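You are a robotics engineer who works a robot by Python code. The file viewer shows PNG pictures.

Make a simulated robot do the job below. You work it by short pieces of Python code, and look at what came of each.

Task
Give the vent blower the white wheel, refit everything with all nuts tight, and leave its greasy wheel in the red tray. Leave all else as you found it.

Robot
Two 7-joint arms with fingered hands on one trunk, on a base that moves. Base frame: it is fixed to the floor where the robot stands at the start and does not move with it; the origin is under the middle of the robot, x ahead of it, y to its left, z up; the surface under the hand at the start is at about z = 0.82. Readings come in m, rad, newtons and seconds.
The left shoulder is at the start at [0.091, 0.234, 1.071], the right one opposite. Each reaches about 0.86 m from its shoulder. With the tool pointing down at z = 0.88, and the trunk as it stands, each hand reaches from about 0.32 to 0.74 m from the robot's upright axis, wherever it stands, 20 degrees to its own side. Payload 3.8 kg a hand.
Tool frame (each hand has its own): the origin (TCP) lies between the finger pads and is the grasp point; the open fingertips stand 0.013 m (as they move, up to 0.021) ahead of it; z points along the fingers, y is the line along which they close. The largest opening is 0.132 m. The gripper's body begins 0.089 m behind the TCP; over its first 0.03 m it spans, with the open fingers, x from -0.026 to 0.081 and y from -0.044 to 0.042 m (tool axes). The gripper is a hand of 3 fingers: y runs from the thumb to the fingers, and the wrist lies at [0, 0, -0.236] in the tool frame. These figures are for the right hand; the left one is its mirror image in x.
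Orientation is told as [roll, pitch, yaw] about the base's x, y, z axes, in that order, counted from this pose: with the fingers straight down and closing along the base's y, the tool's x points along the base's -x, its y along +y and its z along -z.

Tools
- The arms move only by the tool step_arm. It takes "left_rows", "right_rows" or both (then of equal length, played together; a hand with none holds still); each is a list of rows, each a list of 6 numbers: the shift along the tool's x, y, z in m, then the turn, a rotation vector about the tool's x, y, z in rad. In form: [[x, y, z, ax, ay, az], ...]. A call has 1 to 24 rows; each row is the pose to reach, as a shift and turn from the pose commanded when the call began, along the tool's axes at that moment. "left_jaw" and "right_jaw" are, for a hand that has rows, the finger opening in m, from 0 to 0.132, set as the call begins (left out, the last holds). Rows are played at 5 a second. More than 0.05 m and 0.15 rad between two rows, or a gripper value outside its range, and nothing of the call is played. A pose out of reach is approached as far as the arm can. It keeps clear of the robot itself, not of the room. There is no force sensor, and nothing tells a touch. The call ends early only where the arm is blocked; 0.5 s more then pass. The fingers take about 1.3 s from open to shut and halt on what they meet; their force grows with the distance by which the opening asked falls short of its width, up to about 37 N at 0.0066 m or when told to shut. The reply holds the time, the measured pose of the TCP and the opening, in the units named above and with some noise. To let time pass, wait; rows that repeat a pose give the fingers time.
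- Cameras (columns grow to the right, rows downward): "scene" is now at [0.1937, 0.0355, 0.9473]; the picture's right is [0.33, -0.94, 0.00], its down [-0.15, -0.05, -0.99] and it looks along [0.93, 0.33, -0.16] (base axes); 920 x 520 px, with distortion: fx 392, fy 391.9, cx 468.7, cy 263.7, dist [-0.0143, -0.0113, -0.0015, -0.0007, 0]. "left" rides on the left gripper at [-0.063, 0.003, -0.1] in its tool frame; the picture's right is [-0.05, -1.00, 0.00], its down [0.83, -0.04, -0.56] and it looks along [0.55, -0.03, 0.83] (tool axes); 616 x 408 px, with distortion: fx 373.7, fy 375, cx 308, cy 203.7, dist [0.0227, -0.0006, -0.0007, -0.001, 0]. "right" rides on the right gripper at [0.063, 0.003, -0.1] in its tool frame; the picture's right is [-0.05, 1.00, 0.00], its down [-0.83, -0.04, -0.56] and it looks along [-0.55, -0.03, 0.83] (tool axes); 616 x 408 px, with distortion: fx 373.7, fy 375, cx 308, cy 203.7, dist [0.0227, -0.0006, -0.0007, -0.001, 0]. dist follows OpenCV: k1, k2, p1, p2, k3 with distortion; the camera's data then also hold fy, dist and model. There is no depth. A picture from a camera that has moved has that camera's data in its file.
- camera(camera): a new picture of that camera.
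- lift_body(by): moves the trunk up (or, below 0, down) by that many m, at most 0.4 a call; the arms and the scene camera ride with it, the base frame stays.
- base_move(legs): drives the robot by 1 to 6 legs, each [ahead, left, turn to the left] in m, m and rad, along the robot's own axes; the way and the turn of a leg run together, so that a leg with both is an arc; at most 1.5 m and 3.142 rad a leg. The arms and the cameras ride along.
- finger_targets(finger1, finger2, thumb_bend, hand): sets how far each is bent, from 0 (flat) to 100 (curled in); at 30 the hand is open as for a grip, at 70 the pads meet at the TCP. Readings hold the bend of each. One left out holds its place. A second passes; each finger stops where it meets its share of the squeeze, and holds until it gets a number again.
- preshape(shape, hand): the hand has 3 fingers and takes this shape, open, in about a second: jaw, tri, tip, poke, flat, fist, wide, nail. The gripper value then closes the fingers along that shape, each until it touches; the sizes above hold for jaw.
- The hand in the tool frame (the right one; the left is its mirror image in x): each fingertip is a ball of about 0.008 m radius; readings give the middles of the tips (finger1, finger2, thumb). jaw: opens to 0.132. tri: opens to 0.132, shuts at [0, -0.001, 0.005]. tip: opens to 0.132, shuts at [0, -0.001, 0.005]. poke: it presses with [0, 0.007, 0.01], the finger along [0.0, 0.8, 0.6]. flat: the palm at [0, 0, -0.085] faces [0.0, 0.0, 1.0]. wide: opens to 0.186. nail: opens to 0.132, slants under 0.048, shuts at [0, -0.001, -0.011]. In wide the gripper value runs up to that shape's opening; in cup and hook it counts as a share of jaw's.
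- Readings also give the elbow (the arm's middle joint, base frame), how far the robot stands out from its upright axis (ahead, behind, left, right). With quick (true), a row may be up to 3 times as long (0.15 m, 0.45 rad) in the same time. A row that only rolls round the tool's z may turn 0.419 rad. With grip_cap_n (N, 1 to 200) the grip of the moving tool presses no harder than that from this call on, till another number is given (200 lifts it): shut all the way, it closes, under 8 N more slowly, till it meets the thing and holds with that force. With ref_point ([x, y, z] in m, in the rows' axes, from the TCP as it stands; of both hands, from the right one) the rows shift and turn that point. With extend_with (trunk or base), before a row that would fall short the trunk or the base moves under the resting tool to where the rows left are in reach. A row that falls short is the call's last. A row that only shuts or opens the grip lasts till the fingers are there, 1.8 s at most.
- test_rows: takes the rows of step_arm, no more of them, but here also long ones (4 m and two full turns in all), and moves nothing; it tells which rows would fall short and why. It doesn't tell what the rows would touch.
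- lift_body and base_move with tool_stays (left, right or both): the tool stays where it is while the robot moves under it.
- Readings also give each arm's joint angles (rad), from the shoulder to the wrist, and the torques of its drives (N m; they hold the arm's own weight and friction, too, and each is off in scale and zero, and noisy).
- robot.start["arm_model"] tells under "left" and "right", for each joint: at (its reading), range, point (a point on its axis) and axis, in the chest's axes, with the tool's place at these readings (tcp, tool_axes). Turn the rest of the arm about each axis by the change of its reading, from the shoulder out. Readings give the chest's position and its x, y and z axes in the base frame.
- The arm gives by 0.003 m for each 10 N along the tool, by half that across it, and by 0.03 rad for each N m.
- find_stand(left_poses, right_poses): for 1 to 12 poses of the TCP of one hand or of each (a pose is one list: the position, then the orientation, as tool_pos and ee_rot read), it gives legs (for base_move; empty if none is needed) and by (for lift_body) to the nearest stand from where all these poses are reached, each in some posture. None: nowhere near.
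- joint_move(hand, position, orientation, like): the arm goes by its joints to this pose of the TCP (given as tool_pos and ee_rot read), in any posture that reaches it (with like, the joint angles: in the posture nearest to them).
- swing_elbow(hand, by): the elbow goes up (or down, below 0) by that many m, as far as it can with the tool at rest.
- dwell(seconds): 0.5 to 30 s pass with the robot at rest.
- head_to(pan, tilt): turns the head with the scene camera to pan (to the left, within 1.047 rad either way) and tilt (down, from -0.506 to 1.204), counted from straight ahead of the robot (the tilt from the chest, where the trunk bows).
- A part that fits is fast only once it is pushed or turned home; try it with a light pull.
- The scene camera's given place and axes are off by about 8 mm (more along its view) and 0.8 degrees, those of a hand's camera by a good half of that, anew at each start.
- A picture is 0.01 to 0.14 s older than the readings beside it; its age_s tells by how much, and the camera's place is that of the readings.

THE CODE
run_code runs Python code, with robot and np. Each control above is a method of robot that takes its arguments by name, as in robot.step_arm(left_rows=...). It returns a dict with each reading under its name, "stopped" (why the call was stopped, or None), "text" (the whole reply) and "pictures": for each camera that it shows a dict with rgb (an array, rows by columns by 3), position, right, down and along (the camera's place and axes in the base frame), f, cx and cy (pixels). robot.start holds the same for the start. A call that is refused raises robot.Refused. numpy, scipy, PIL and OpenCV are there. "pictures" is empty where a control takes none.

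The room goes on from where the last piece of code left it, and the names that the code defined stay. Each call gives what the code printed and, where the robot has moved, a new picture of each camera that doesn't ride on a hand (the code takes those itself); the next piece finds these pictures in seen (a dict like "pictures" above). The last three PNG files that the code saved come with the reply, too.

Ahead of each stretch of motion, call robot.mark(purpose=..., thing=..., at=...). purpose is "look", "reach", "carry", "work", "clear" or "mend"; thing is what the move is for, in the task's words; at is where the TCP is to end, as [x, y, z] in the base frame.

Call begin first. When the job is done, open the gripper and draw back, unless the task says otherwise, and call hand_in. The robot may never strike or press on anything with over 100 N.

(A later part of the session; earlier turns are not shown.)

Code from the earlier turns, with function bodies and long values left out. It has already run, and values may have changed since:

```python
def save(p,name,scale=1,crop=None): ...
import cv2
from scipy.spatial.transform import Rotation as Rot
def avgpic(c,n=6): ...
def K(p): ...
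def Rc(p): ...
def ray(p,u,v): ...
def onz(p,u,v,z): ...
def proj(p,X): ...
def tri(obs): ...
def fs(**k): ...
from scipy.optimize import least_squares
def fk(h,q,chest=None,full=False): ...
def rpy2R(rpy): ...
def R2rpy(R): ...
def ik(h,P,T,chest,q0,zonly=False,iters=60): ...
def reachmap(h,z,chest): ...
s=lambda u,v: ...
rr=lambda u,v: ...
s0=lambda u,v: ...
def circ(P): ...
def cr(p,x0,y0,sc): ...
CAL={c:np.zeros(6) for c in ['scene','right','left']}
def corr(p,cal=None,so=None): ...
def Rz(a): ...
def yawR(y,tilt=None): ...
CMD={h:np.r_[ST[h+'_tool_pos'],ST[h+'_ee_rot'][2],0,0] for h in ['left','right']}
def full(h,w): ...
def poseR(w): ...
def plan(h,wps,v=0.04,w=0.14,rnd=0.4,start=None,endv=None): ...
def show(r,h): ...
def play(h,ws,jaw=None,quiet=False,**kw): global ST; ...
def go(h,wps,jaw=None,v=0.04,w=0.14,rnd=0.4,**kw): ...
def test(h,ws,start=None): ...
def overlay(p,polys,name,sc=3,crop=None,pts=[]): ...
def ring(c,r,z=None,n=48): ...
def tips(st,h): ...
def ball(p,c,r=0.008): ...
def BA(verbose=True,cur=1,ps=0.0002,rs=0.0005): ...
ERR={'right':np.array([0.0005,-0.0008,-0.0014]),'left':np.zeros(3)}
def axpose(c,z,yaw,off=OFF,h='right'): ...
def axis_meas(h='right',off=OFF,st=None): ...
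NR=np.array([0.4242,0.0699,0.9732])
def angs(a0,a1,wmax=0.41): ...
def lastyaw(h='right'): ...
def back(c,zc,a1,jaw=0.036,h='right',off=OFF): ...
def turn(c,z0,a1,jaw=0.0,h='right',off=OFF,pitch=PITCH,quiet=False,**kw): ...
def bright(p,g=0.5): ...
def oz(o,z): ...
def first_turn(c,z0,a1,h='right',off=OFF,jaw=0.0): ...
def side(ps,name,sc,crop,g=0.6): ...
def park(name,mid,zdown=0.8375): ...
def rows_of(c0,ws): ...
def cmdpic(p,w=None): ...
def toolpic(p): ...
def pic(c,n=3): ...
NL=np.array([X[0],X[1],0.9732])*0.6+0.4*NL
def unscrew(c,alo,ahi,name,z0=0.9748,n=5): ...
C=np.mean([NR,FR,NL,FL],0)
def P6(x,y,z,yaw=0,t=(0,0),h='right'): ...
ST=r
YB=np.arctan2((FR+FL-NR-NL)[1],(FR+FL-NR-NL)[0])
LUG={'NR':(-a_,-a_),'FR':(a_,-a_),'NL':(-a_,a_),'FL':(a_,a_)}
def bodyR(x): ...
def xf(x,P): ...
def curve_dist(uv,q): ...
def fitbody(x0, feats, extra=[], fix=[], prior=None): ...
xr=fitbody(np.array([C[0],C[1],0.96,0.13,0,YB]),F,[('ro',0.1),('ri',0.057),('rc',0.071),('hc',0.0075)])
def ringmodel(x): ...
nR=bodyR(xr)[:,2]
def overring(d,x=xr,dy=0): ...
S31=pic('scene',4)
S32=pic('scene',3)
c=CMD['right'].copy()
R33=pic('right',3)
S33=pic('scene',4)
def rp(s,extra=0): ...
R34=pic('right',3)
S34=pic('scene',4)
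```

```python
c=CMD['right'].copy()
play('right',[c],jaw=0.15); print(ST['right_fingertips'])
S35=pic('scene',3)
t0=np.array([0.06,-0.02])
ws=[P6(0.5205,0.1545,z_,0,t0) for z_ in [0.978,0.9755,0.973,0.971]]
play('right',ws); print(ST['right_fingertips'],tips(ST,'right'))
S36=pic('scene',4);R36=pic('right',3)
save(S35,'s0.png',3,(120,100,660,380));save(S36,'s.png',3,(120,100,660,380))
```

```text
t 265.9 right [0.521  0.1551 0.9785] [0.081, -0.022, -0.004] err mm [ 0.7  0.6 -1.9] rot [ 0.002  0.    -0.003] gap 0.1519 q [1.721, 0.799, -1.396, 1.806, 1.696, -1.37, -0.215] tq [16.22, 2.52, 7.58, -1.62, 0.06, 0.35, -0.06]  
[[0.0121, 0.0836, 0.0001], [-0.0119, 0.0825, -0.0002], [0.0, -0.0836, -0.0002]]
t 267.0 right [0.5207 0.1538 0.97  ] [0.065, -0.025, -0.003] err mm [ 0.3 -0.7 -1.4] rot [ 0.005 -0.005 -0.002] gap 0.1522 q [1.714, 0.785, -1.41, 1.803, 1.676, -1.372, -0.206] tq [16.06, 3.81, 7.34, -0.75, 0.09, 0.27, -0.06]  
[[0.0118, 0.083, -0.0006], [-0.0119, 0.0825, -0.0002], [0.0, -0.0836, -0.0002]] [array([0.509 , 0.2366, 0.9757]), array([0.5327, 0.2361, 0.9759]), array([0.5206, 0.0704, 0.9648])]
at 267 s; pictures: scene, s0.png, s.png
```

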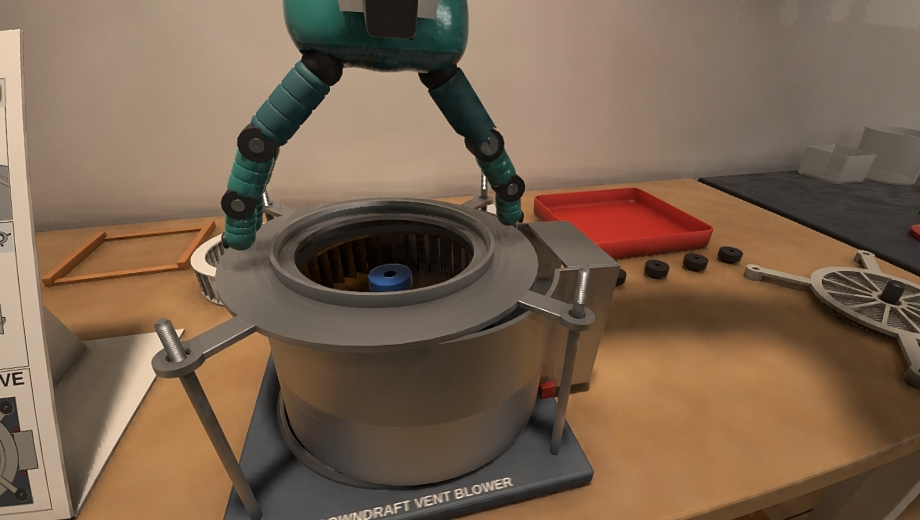

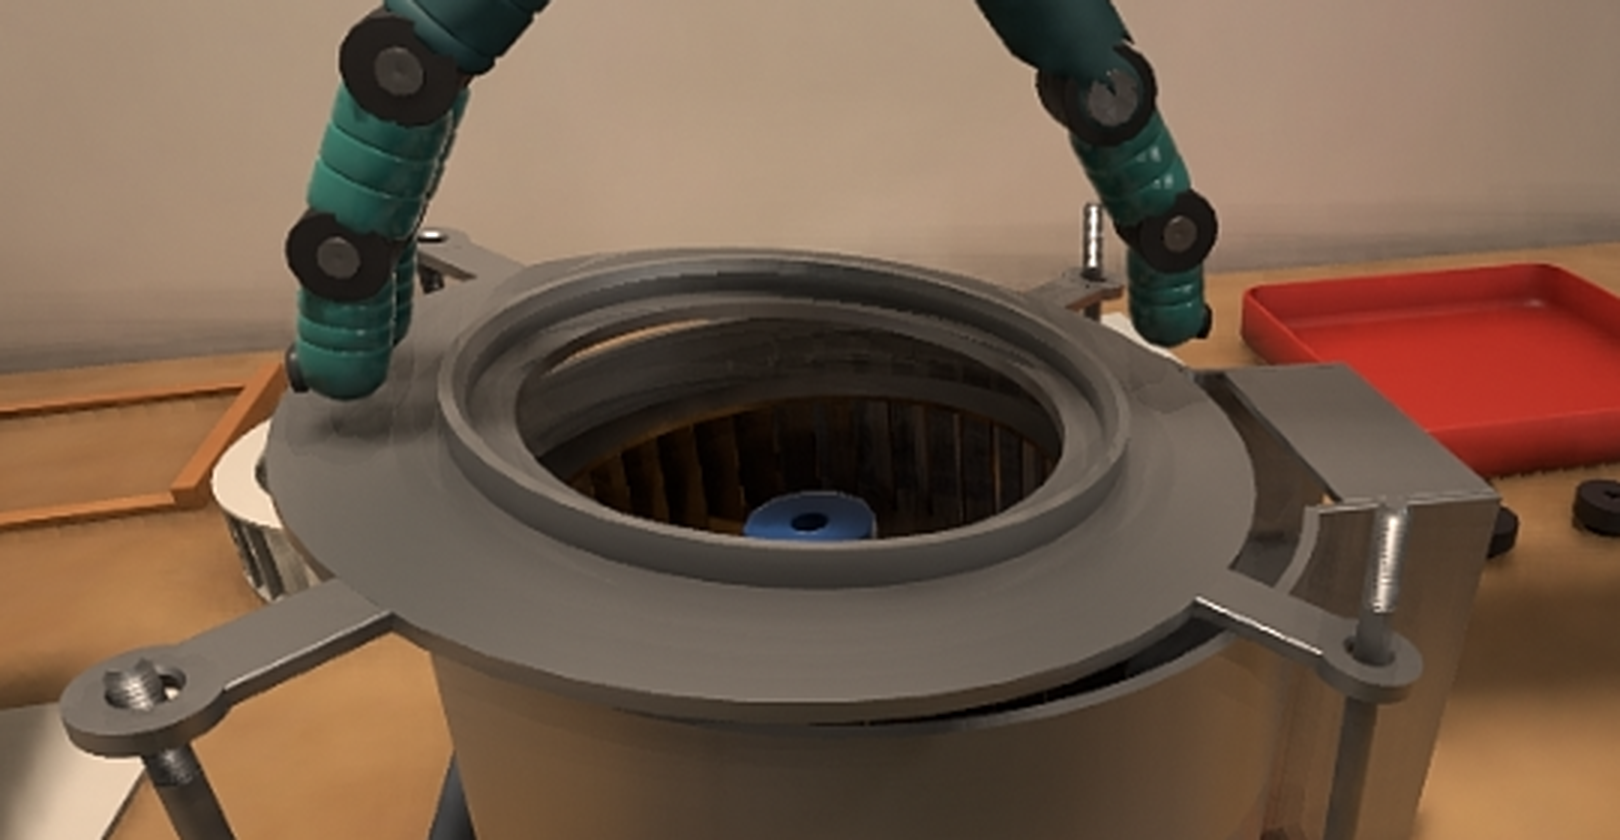

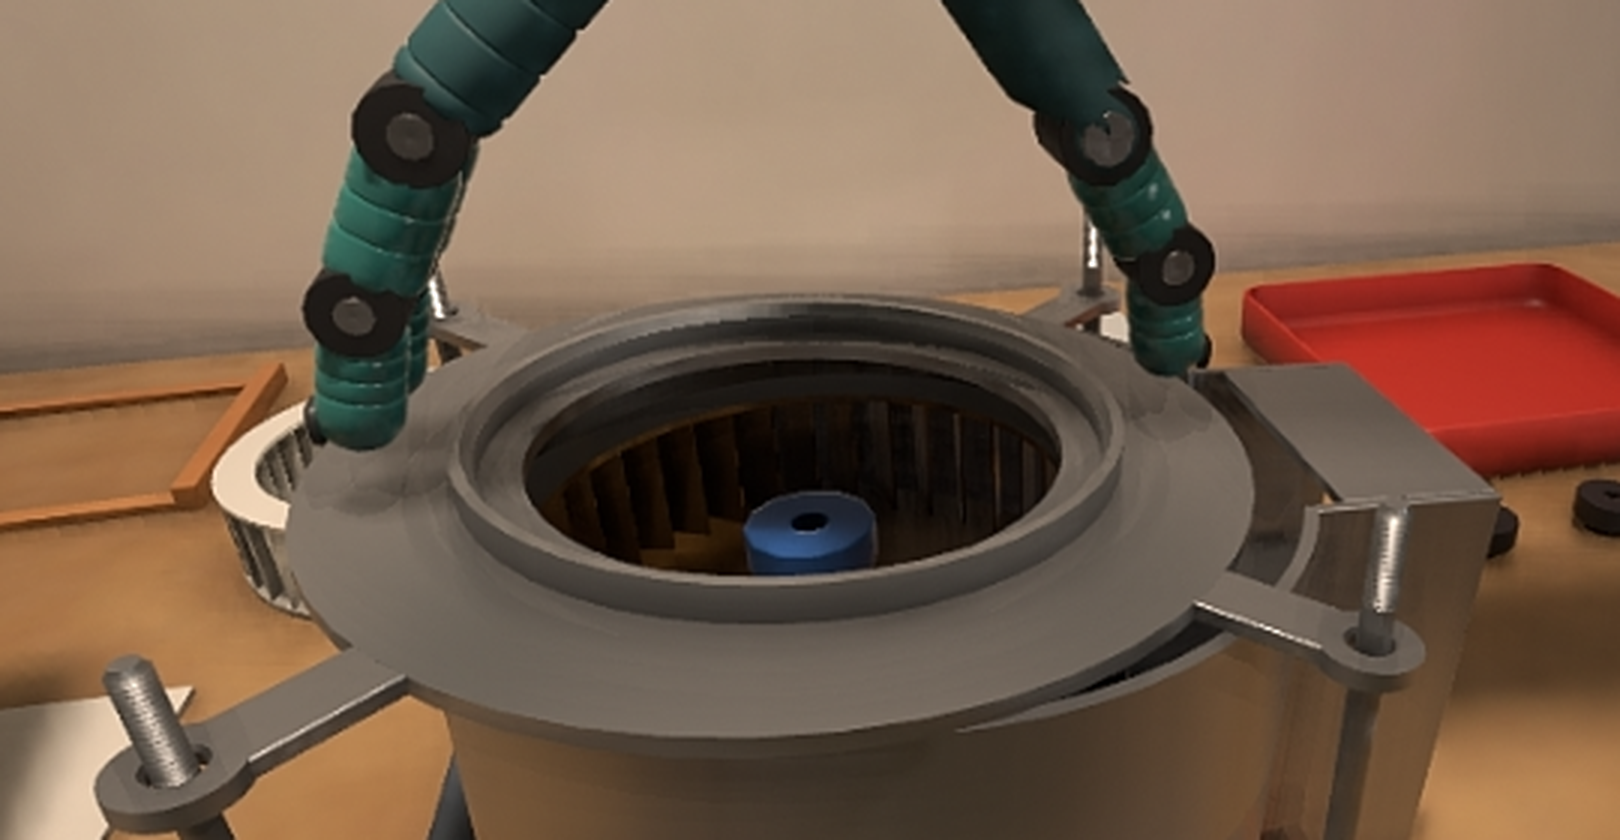

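```python
s36=cr(S36,120,100,3)
def regscene(obs):
    # obs: list of (o, X): fit the picture's own small pose error to known points
    p=obs[0][0][0]; X=np.array([x for _,x in obs]); uv=np.array([o[1:] for o,_ in obs]); q0=corr(p)
    def f(d): return np.r_[((proj(corr(q0,d),X)-uv)/0.4).ravel(),d/np.array([.001]*3+[.003]*3)]
    sol=least_squares(f,np.zeros(6),x_scale=0.001); q=corr(q0,sol.x)
    R=Rc(q)@Rot.from_rotvec(CAL['scene'][3:]).as_matrix().T
    p['position']=q['position']-R@CAL['scene'][:3]; p['right'],p['down'],p['along']=R.T
    print('reg',sol.x,(sol.fun[:-6]*0.4).round(1))
regscene([(s36(126,665),NL),(s36(1393,507),NR)])
F=[(s36(174,763),('p',*LUG['NL'],0)),(s36(1373,641),('p',*LUG['NR'],0)),(s36(1093,291),('p',*LUG['FR'],0)),(s36(445,317),('p',*LUG['FL'],0))]
F+=[(s36(*uv),('c',0.1,0)) for uv in [(285,545),(1252,490),(700,739),(550,724),(900,728),(1100,659)]]
F+=[(s36(*uv),('c',0.0708,0.008)) for uv in [(448,468),(1124,440),(760,587)]]
F+=[(s36(*uv),('c',0.0708,0)) for uv in [(770,623)]]
F+=[(s36(*uv),('c',0.0576,0)) for uv in [(523,470),(1061,450)]]
xr=fitbody(np.array([C[0],C[1],0.952,0.05,0,YB]),F)
overlay(S36,ringmodel(xr),'s.png',3,(120,100,660,380));overlay(cmdpic(R36),ringmodel(xr),'r.png',2.5)
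```

```text
reg [ 0.0001 -0.0002 -0.0006  0.0009 -0.0003 -0.003 ] [-0.   0.1  0.  -0.2]
pose [ 0.521   0.1561  0.9507  0.0444  0.0014 -0.0672] {} rms 0.64 max 1.7
at 267 s; pictures: s.png, r.png
```

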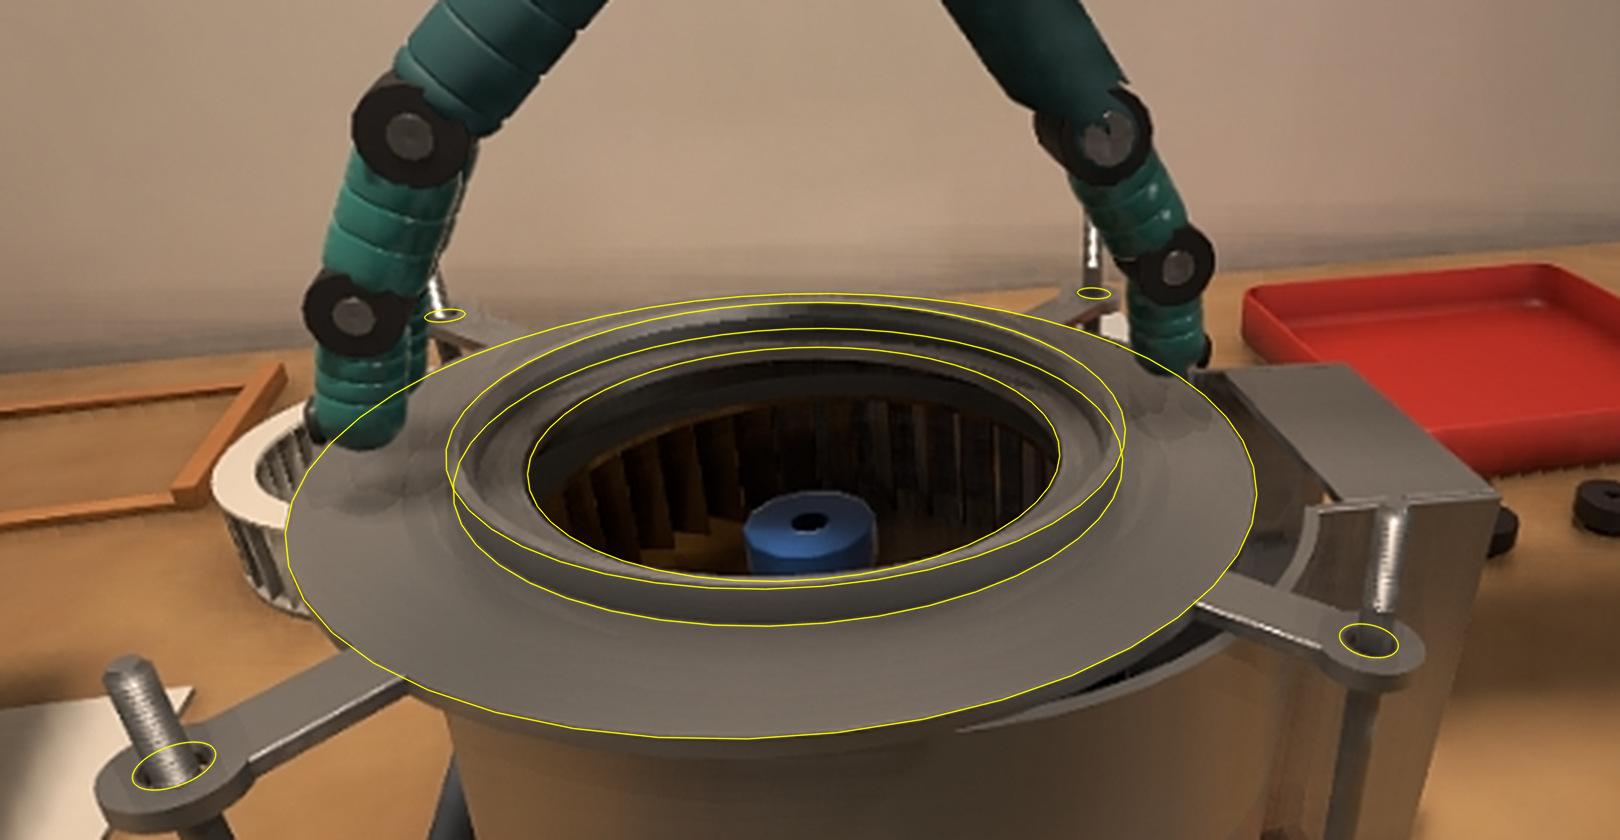

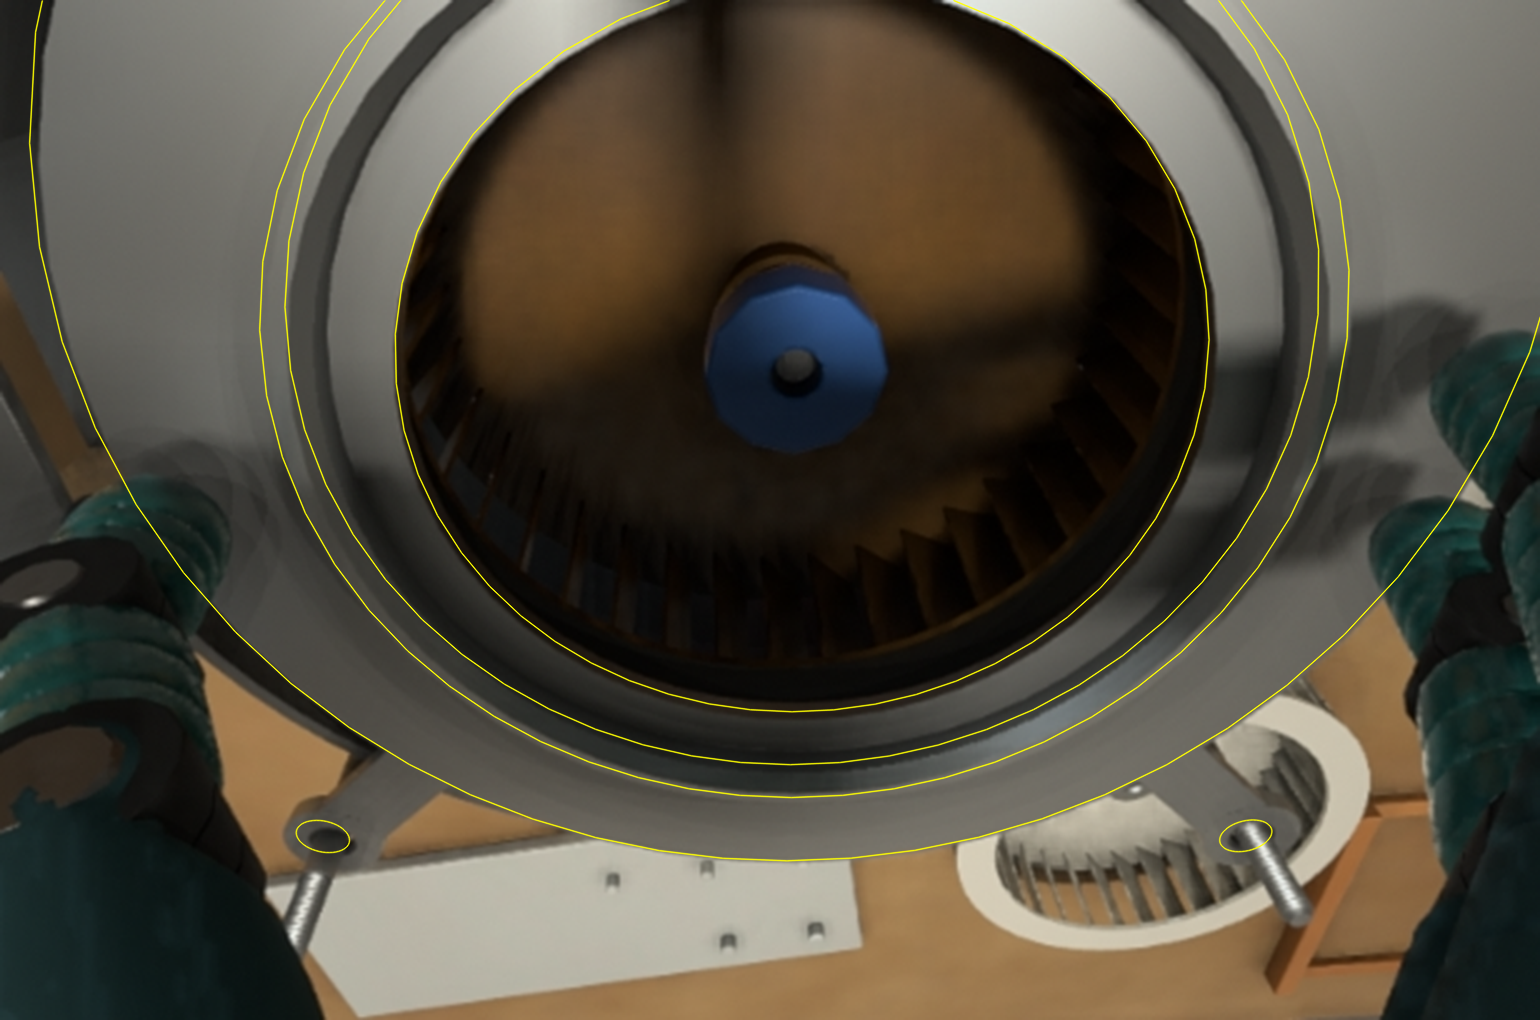

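```python
go('right',[overring(0.010,xr)],v=0.005)
c=CMD['right'].copy()
play('right',[c,c,c],jaw=0.125,grip_cap_n=18); print(ST['right_fingertips'],ST['right_bend'])
R37=pic('right',3);S37=pic('scene',3)
def rp(dz,s=0):
    x=xr.copy(); x[2]+=dz; x[3:5]*=(1-s); return x
play('right',[overring(0.010,rp(dz)) for dz in [0.0015,0.0035,0.006,0.009,0.012]]); print(ST['right_fingertips'])
R38=pic('right',3);S38=pic('scene',4)
overlay(S38,ringmodel(rp(0.010)),'s.png',3,(120,100,660,380))
side([R37,R38],'r.png',1.4,(0,0,616,408),0.8)
```

```text
t 268.2 right [0.5215 0.1569 0.9599] [0.043, -0.004, -0.005] err mm [ 0.6  1.2 -1.2] rot [-0.001 -0.005 -0.005] gap 0.1522 q [1.705, 0.754, -1.422, 1.766, 1.679, -1.386, -0.218] tq [16.75, 3.25, 7.48, -1.2, 0.02, 0.27, -0.06]  
t 269.4 right [0.5215 0.1557 0.9645] [0.05, -0.005, 0.0] err mm [0.6 0.  3.4] rot [ 0.006 -0.006 -0.   ] gap 0.1287 q [1.705, 0.759, -1.419, 1.768, 1.681, -1.384, -0.222] tq [13.65, 2.46, 6.36, -0.31, 0.19, 0.37, -0.08]  
[[0.0122, 0.074, 0.0039], [-0.0117, 0.0755, 0.004], [-0.0001, -0.0766, 0.0033]] [30.0, 30.0, 31.0]
t 270.8 right [0.5222 0.1558 0.9714] [0.041, -0.004, -0.004] err mm [ 1.3  0.1 -1.7] rot [-0.003 -0.005 -0.004] gap 0.128 q [1.721, 0.761, -1.408, 1.766, 1.698, -1.405, -0.222] tq [17.32, 4.1, 8.36, -1.29, 0.14, 0.17, -0.09]  
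[[0.0122, 0.074, 0.0039], [-0.0117, 0.0755, 0.004], [-0.0001, -0.0766, 0.0033]]
at 271 s; pictures: scene, s.png, r.png
```

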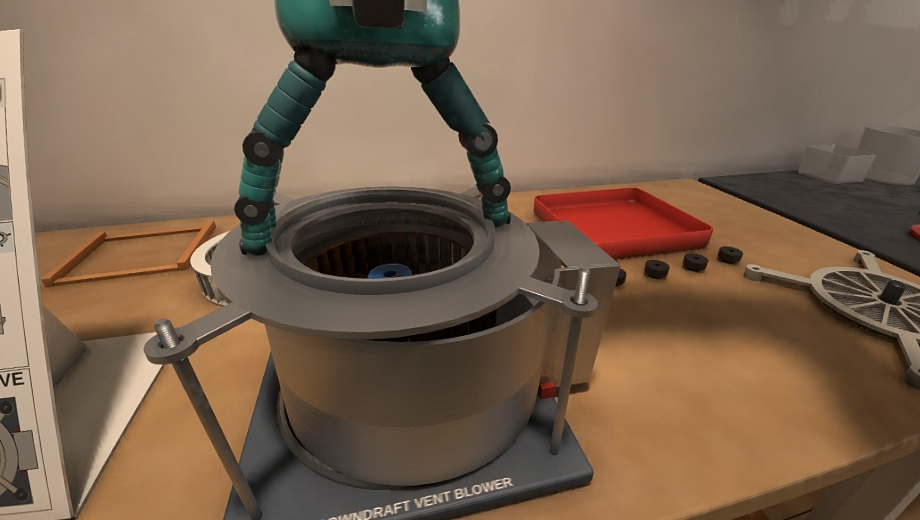

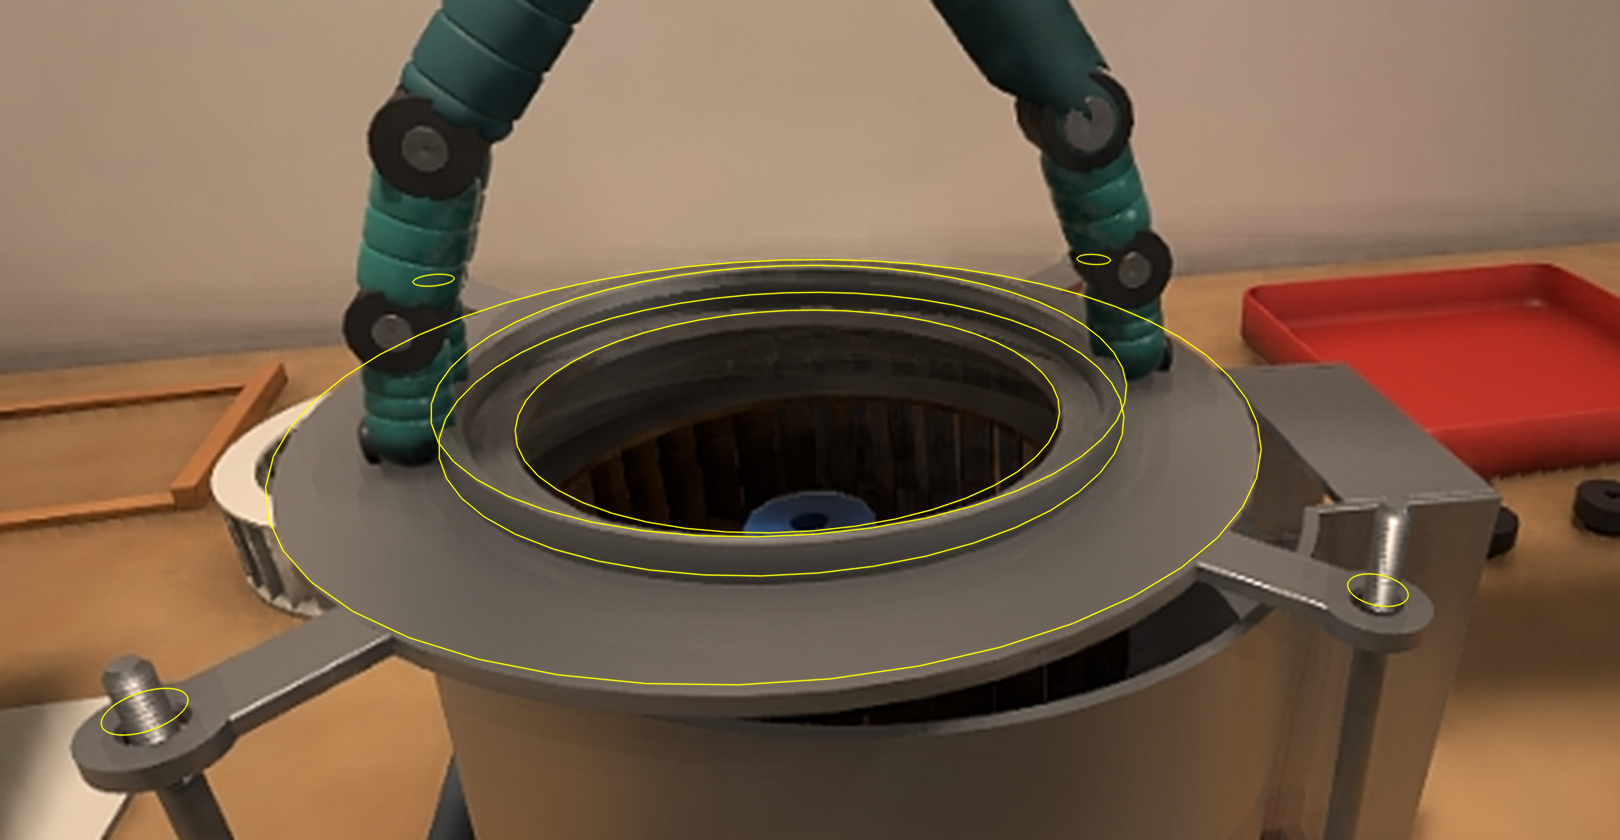

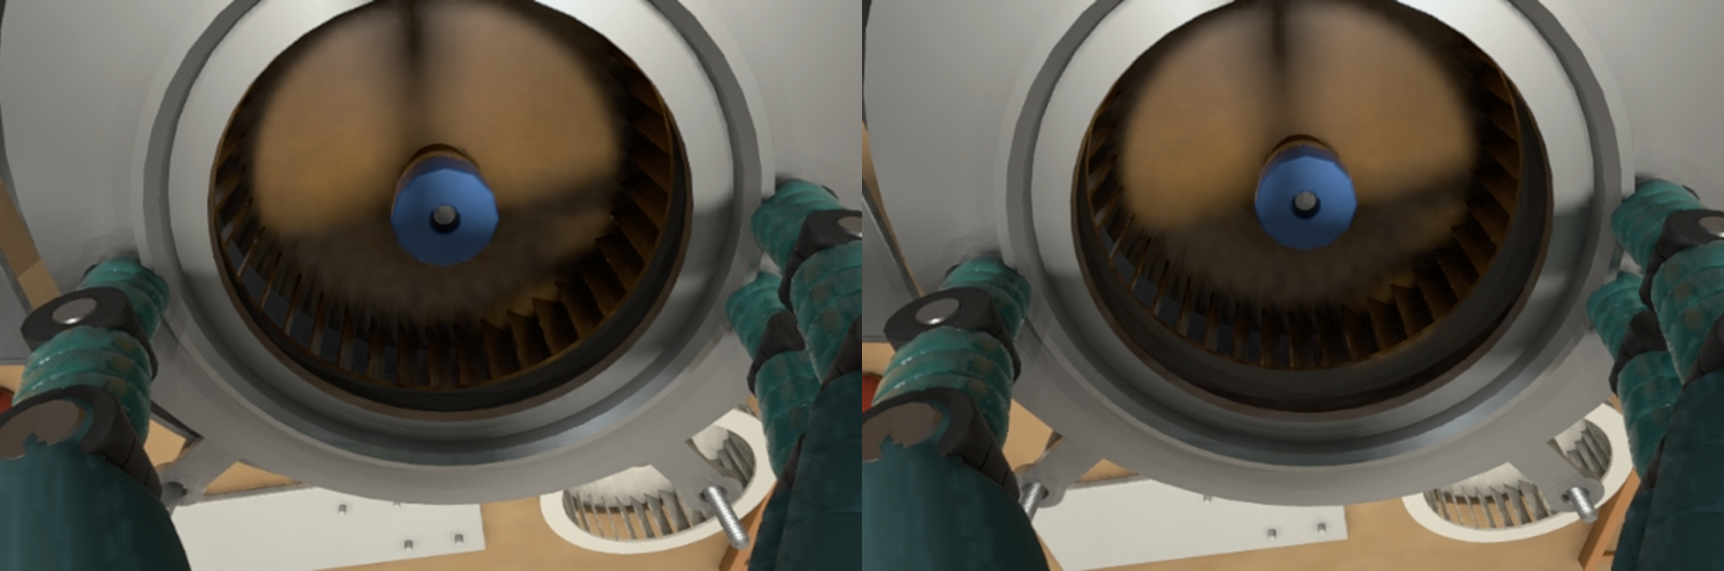

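```python
robot.mark(purpose='carry',thing='inlet ring',at=[0.48,-0.15,0.837])
play('right',[overring(0.010,rp(dz,s)) for dz,s in [(0.014,0.25),(0.017,0.55),(0.020,0.85),(0.024,1),(0.029,1),(0.035,1),(0.042,1),(0.048,1),(0.052,1)]]); print(ST['right_fingertips'])
R39=pic('right',3);S39=pic('scene',4)
overlay(S39,ringmodel(rp(0.049,1)),'s.png',2.6,(50,60,680,420))
side([R38,R39],'r.png',1.4,(0,0,616,408),0.8)
```

```text
t 273.1 right [0.5222 0.1567 1.0122] [0.004, -0.001, -0.003] err mm [ 1.3  0.6 -0.9] rot [ 0.004 -0.001 -0.003] gap 0.128 q [1.806, 0.761, -1.391, 1.738, 1.775, -1.482, -0.227] tq [17.49, 3.8, 8.61, -2.12, 0.19, 0.13, -0.11]  
[[0.0122, 0.074, 0.0039], [-0.0117, 0.0755, 0.004], [-0.0001, -0.0766, 0.0033]]
at 273 s; pictures: scene, s.png, r.png
```

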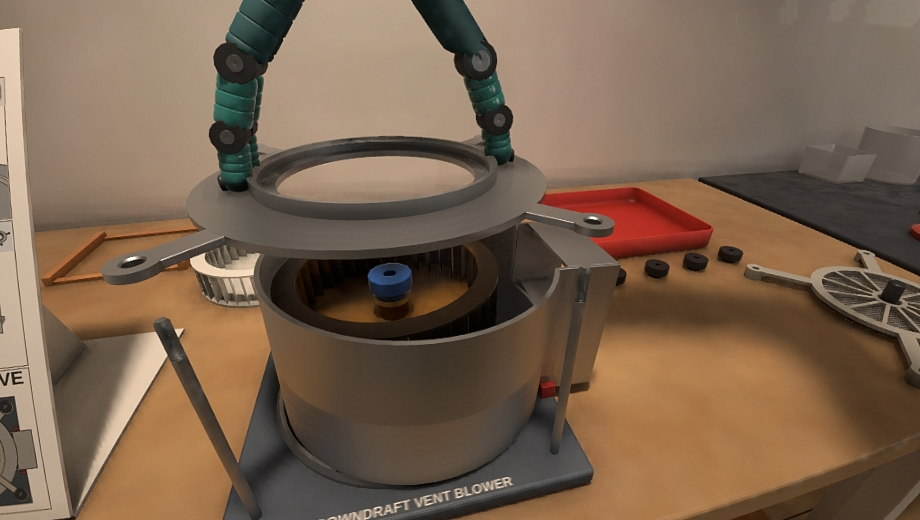

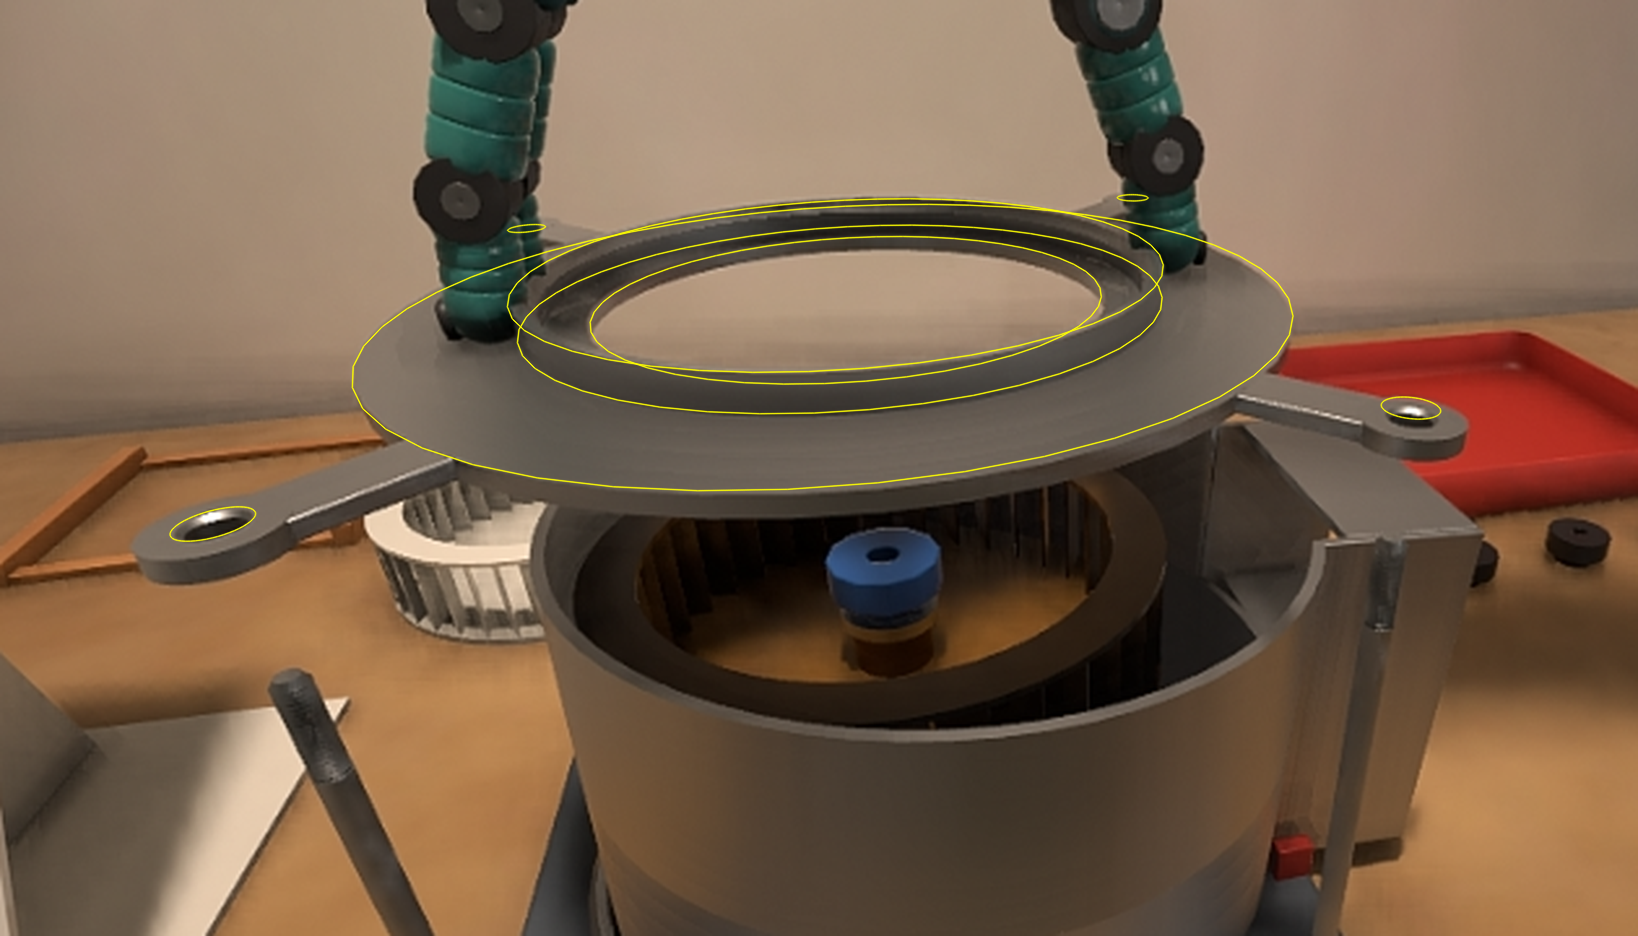

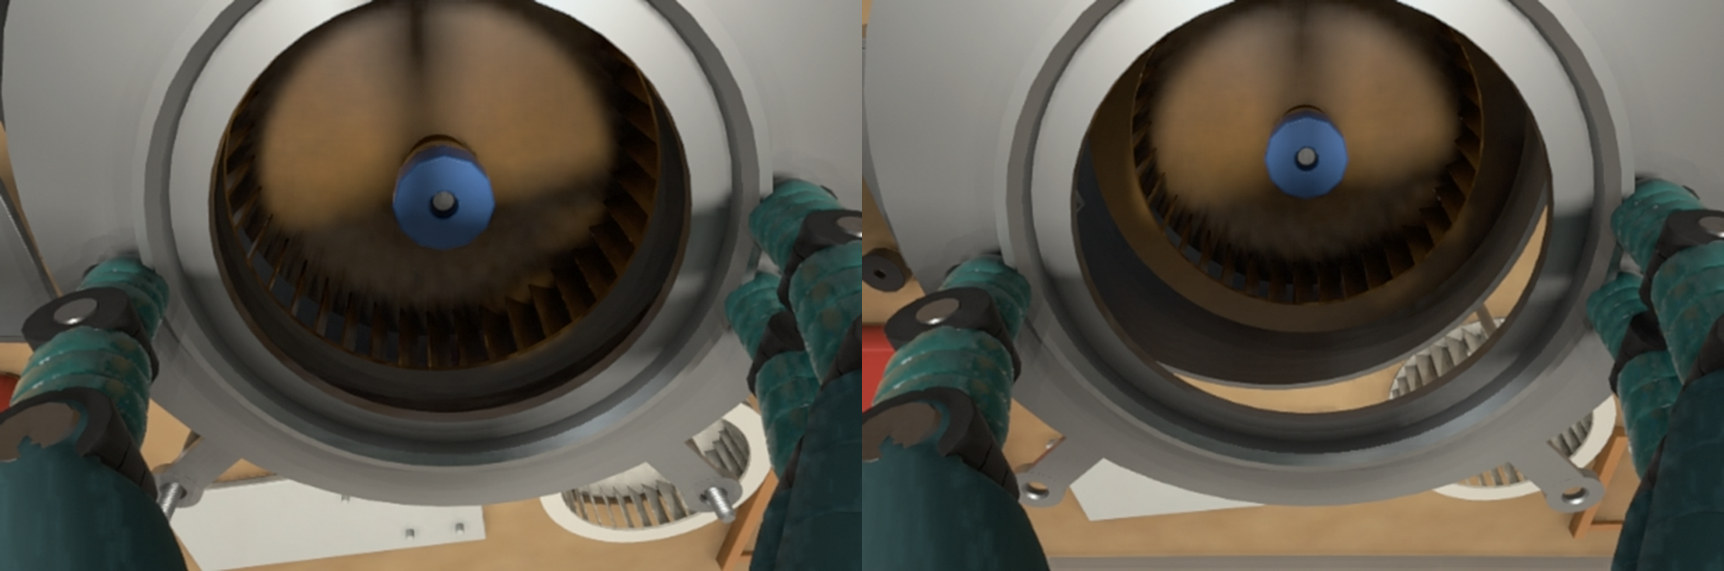

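```python
RP=np.array([0.48,-0.15])
ws=plan('right',[P6(RP[0],RP[1],1.013),P6(RP[0],RP[1],0.85)],v=0.024,rnd=0.3)
print(len(ws),[w[:3].round(3) for w in ws[10:16]])
play('right',ws)
R40=pic('right',2)
play('right',[P6(RP[0],RP[1],z_) for z_ in [0.845,0.841,0.8385,0.837]])
R41=pic('right',2);S41=pic('scene',3)
side([R40,R41],'r.png',1.4,(0,0,616,408),0.8);save(S41,'s.png',3.5,(560,180,920,460))
```

```text
21 [array([ 0.489, -0.085,  1.013]), array([ 0.486, -0.108,  1.013]), array([ 0.483, -0.13 ,  1.007]), array([ 0.481, -0.145,  0.991]), array([ 0.48 , -0.15 ,  0.969]), array([ 0.48 , -0.15 ,  0.946])]
t 277.8 right [ 0.4799 -0.1504  0.849 ] [-0.002, 0.0, -0.003] err mm [ 0.  -0.4 -1.4] rot [-0.002  0.    -0.003] gap 0.124 q [1.302, 1.456, -1.524, 1.976, 1.503, -1.124, -0.754] tq [10.79, 5.08, 6.74, -0.06, 0.02, 0.32, -0.1]  
t 278.7 right [ 0.4799 -0.1501  0.8371] [-0.004, 0.0, -0.003] err mm [ 0.  -0.1 -0.3] rot [-0.004  0.    -0.003] gap 0.124 q [1.281, 1.44, -1.529, 1.963, 1.482, -1.105, -0.749] tq [11.56, 5.23, 6.88, 0.01, 0.07, 0.31, -0.03]
at 279 s; pictures: scene, r.png, s.png
```

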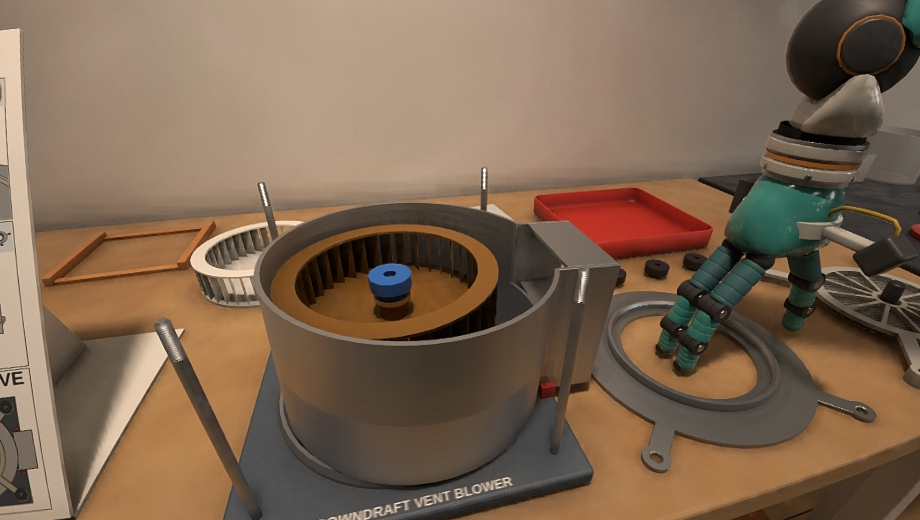

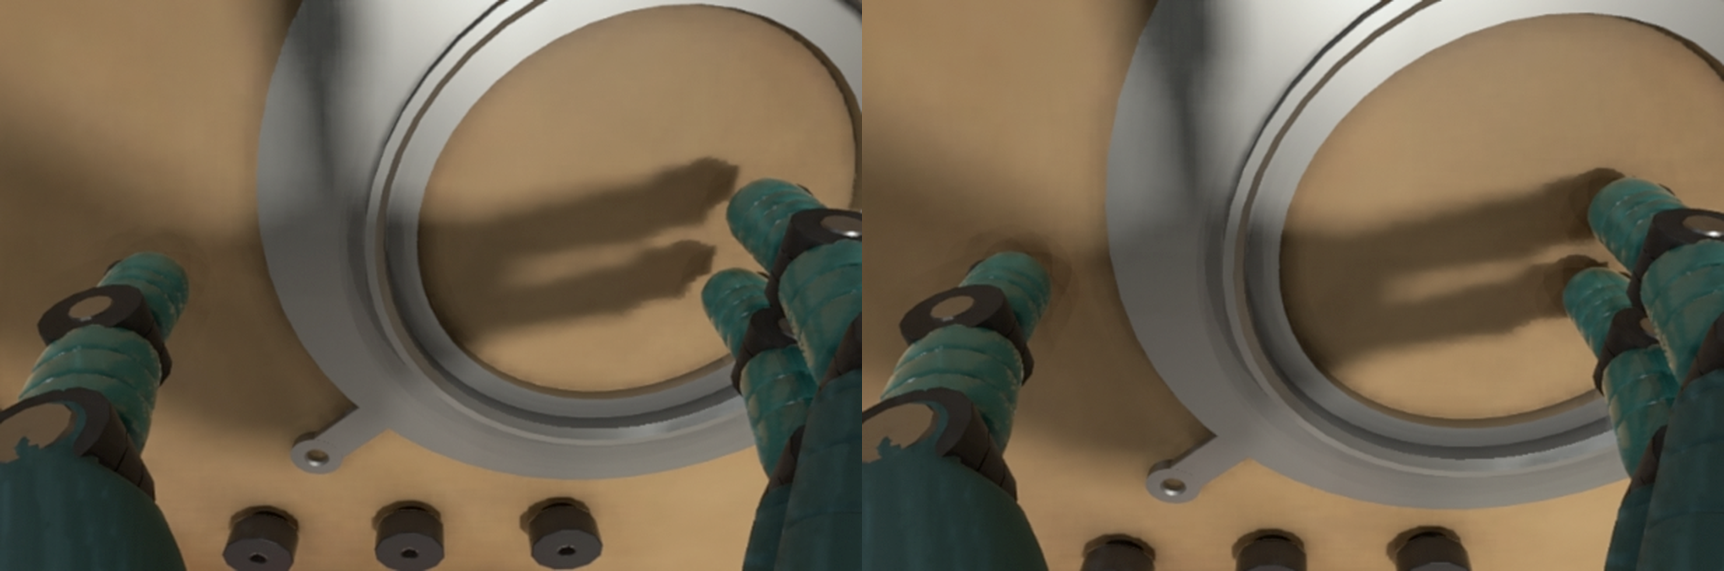

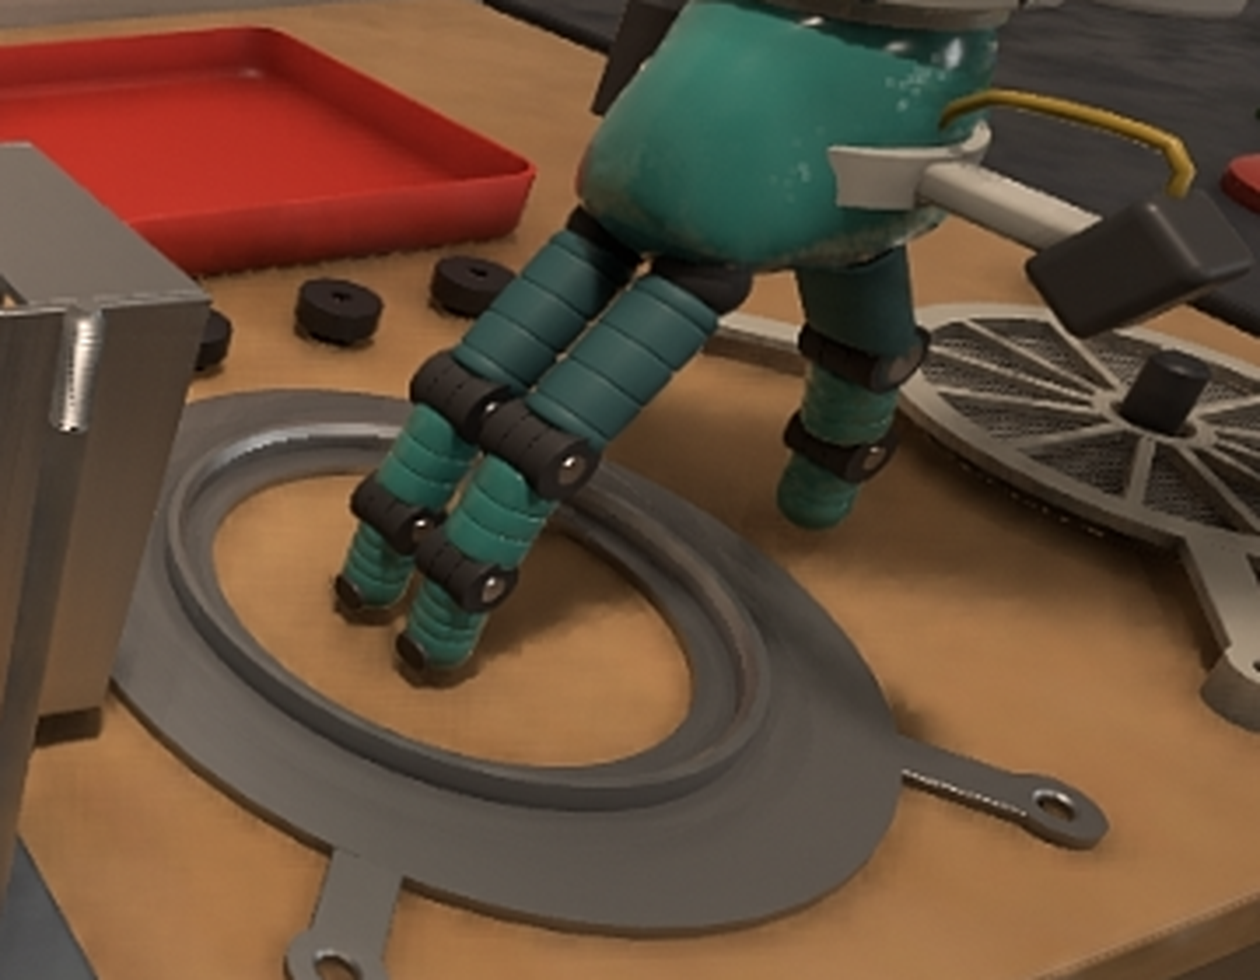

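```python
def edgepts(p,curve,closed=True,step=6,half=3.0,minc=6,mask=None):
    q=corr(p); uv=proj(q,curve); g=cv2.GaussianBlur(p['rgb'].astype(np.float32),(0,0),0.6); out=[]; last=None
    H,W=g.shape[:2]; ts=np.arange(-half-1,half+1.01,0.25)
    for i in range(len(uv)):
        a=uv[i]
        if last is not None and np.linalg.norm(a-last)<step: continue
        if not(5<a[0]<W-5 and 5<a[1]<H-5) or (mask is not None and not mask(a,curve[i])): continue
        last=a; t=uv[(i+1)%len(uv)]-uv[i-1]; t/=np.linalg.norm(t); n=np.array([t[1],-t[0]]); pr=0
        for k in (-1,0,1):
            s=a+k*t+ts[:,None]*n; pr=pr+cv2.remap(g,s[:,0].astype(np.float32)[None],s[:,1].astype(np.float32)[None],cv2.INTER_CUBIC)[0]/3
        d=np.linalg.norm(pr[4:]-pr[:-4],axis=1); tt=ts[2:-2]; k=np.argmax(d)
        if d[k]<minc or k==0 or k==len(d)-1: continue
        off=0.5*(d[k-1]-d[k+1])/(d[k-1]-2*d[k]+d[k+1]+1e-9); e=a+(tt[k]+0.25*off)*n; out.append((p,e[0],e[1]))
    return out
def autofit(x0,circles,pics,pts=[],extra=[],fix=[],its=(4,2),**kw):
    x=np.r_[x0,[e[1] for e in extra]]; names=[e[0] for e in extra]
    for half in its:
        F=list(pts); g=lambda s: x[6+names.index(s)] if isinstance(s,str) else s
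        for p in pics:
            for cdef in circles:
                r_,z_=cdef[:2]; m=cdef[2] if len(cdef)>2 else None
                F+=[(o,('c',r_,z_)) for o in edgepts(p,xf(x,ring([0,0,g(z_)],g(r_),n=240)),half=half,mask=m,**kw)]
        x=fitbody(x[:6],F,[(n,x[6+i]) for i,n in enumerate(names)],fix)
    print(len(F),'pts'); return x
def fitbody(x0,feats,extra=[],fix=[],quiet=False):
    names=[e[0] for e in extra]; cache={}; groups={}; x0=np.array(x0,float)
    for o,ft in feats:
        if id(o[0]) not in cache: cache[id(o[0])]=corr(o[0])
        groups.setdefault((id(o[0]),ft),[]).append(o[1:])
    def f(v):
        x=v[:6]; g=lambda s: v[6+names.index(s)] if isinstance(s,str) else s; res=[]
        for (k,ft),qs in groups.items():
            q=cache[k]
            if ft[0]=='p': res+=list((proj(q,xf(x,[g(s) for s in ft[1:]]))[0]-np.array(qs)).ravel())
            else:
                uv=proj(q,xf(x,ring([0,0,g(ft[2])],g(ft[1]),n=180))); res+=[curve_dist(uv,np.array(a)) for a in qs]
        res+=[(v[i]-x0[i])*1e5 for i in fix]+list((v[:6]-x0)*1.0)
        return np.array(res)
    sol=least_squares(f,np.r_[x0,[e[1] for e in extra]],x_scale=0.001,loss='cauchy',f_scale=1.0,max_nfev=40)
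    if not quiet: print('pose',sol.x[:6],{k:float(v) for k,v in zip(names,sol.x[6:].round(4))},'med %.2f'%np.median(np.abs(sol.fun)),'max %.1f'%np.abs(sol.fun).max())
    return sol.x
for p_ in [R37,R38,R39]:
    q=cmdpic(p_,np.r_[-ERR['right'],0,0,0])
    x=autofit(np.array([0,0,-0.013,0,0,YB]),[(0.0576,0,lambda a,X:a[1]<200 or abs(a[0]-320)>150),(0.1,0,lambda a,X:a[1]>330 and 200<a[0]<420)],[q],its=(4,2),fix=[5])
s41=cr(S41,560,180,3.5); r41=cr(cmdpic(R41),0,0,1.4)
F=[(s41(1052,806),('p',*LUG['NR'],0)),(s41(337,968),('p',*LUG['NL'],0)),(r41(1173-862,485),('p',*LUG['FR'],0))]
x=fitbody([0.47,-0.09,0.8245,0,0,-0.1],F,fix=[2,3,4]); x=fitbody(x,F,fix=[2,3,4])
overlay(S41,ringmodel(x),'s.png',3,(520,200,920,500))
```

```text
pose [ 0.0005  0.0002 -0.0122  0.0007  0.012  -0.0627] {} med 0.10 max 0.7
pose [ 0.0005  0.0002 -0.0122  0.0007  0.0122 -0.0627] {} med 0.11 max 0.5
80 pts
pose [ 0.0006  0.0001 -0.0127 -0.0001  0.0012 -0.0627] {} med 0.11 max 1.3
pose [ 0.0006  0.0002 -0.0127 -0.0004  0.0014 -0.0627] {} med 0.10 max 0.7
79 pts
pose [ 0.0005  0.0001 -0.0128 -0.      0.0016 -0.0627] {} med 0.12 max 4.8
pose [ 0.0005  0.0002 -0.0127  0.0003  0.0021 -0.0627] {} med 0.09 max 0.4
80 pts
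pose [ 0.4847 -0.0986  0.8245  0.     -0.     -0.1062] {} med 0.01 max 2.4
pose [ 0.4847 -0.0986  0.8245  0.     -0.     -0.1062] {} med 0.00 max 2.4
at 279 s; pictures: s.png
```

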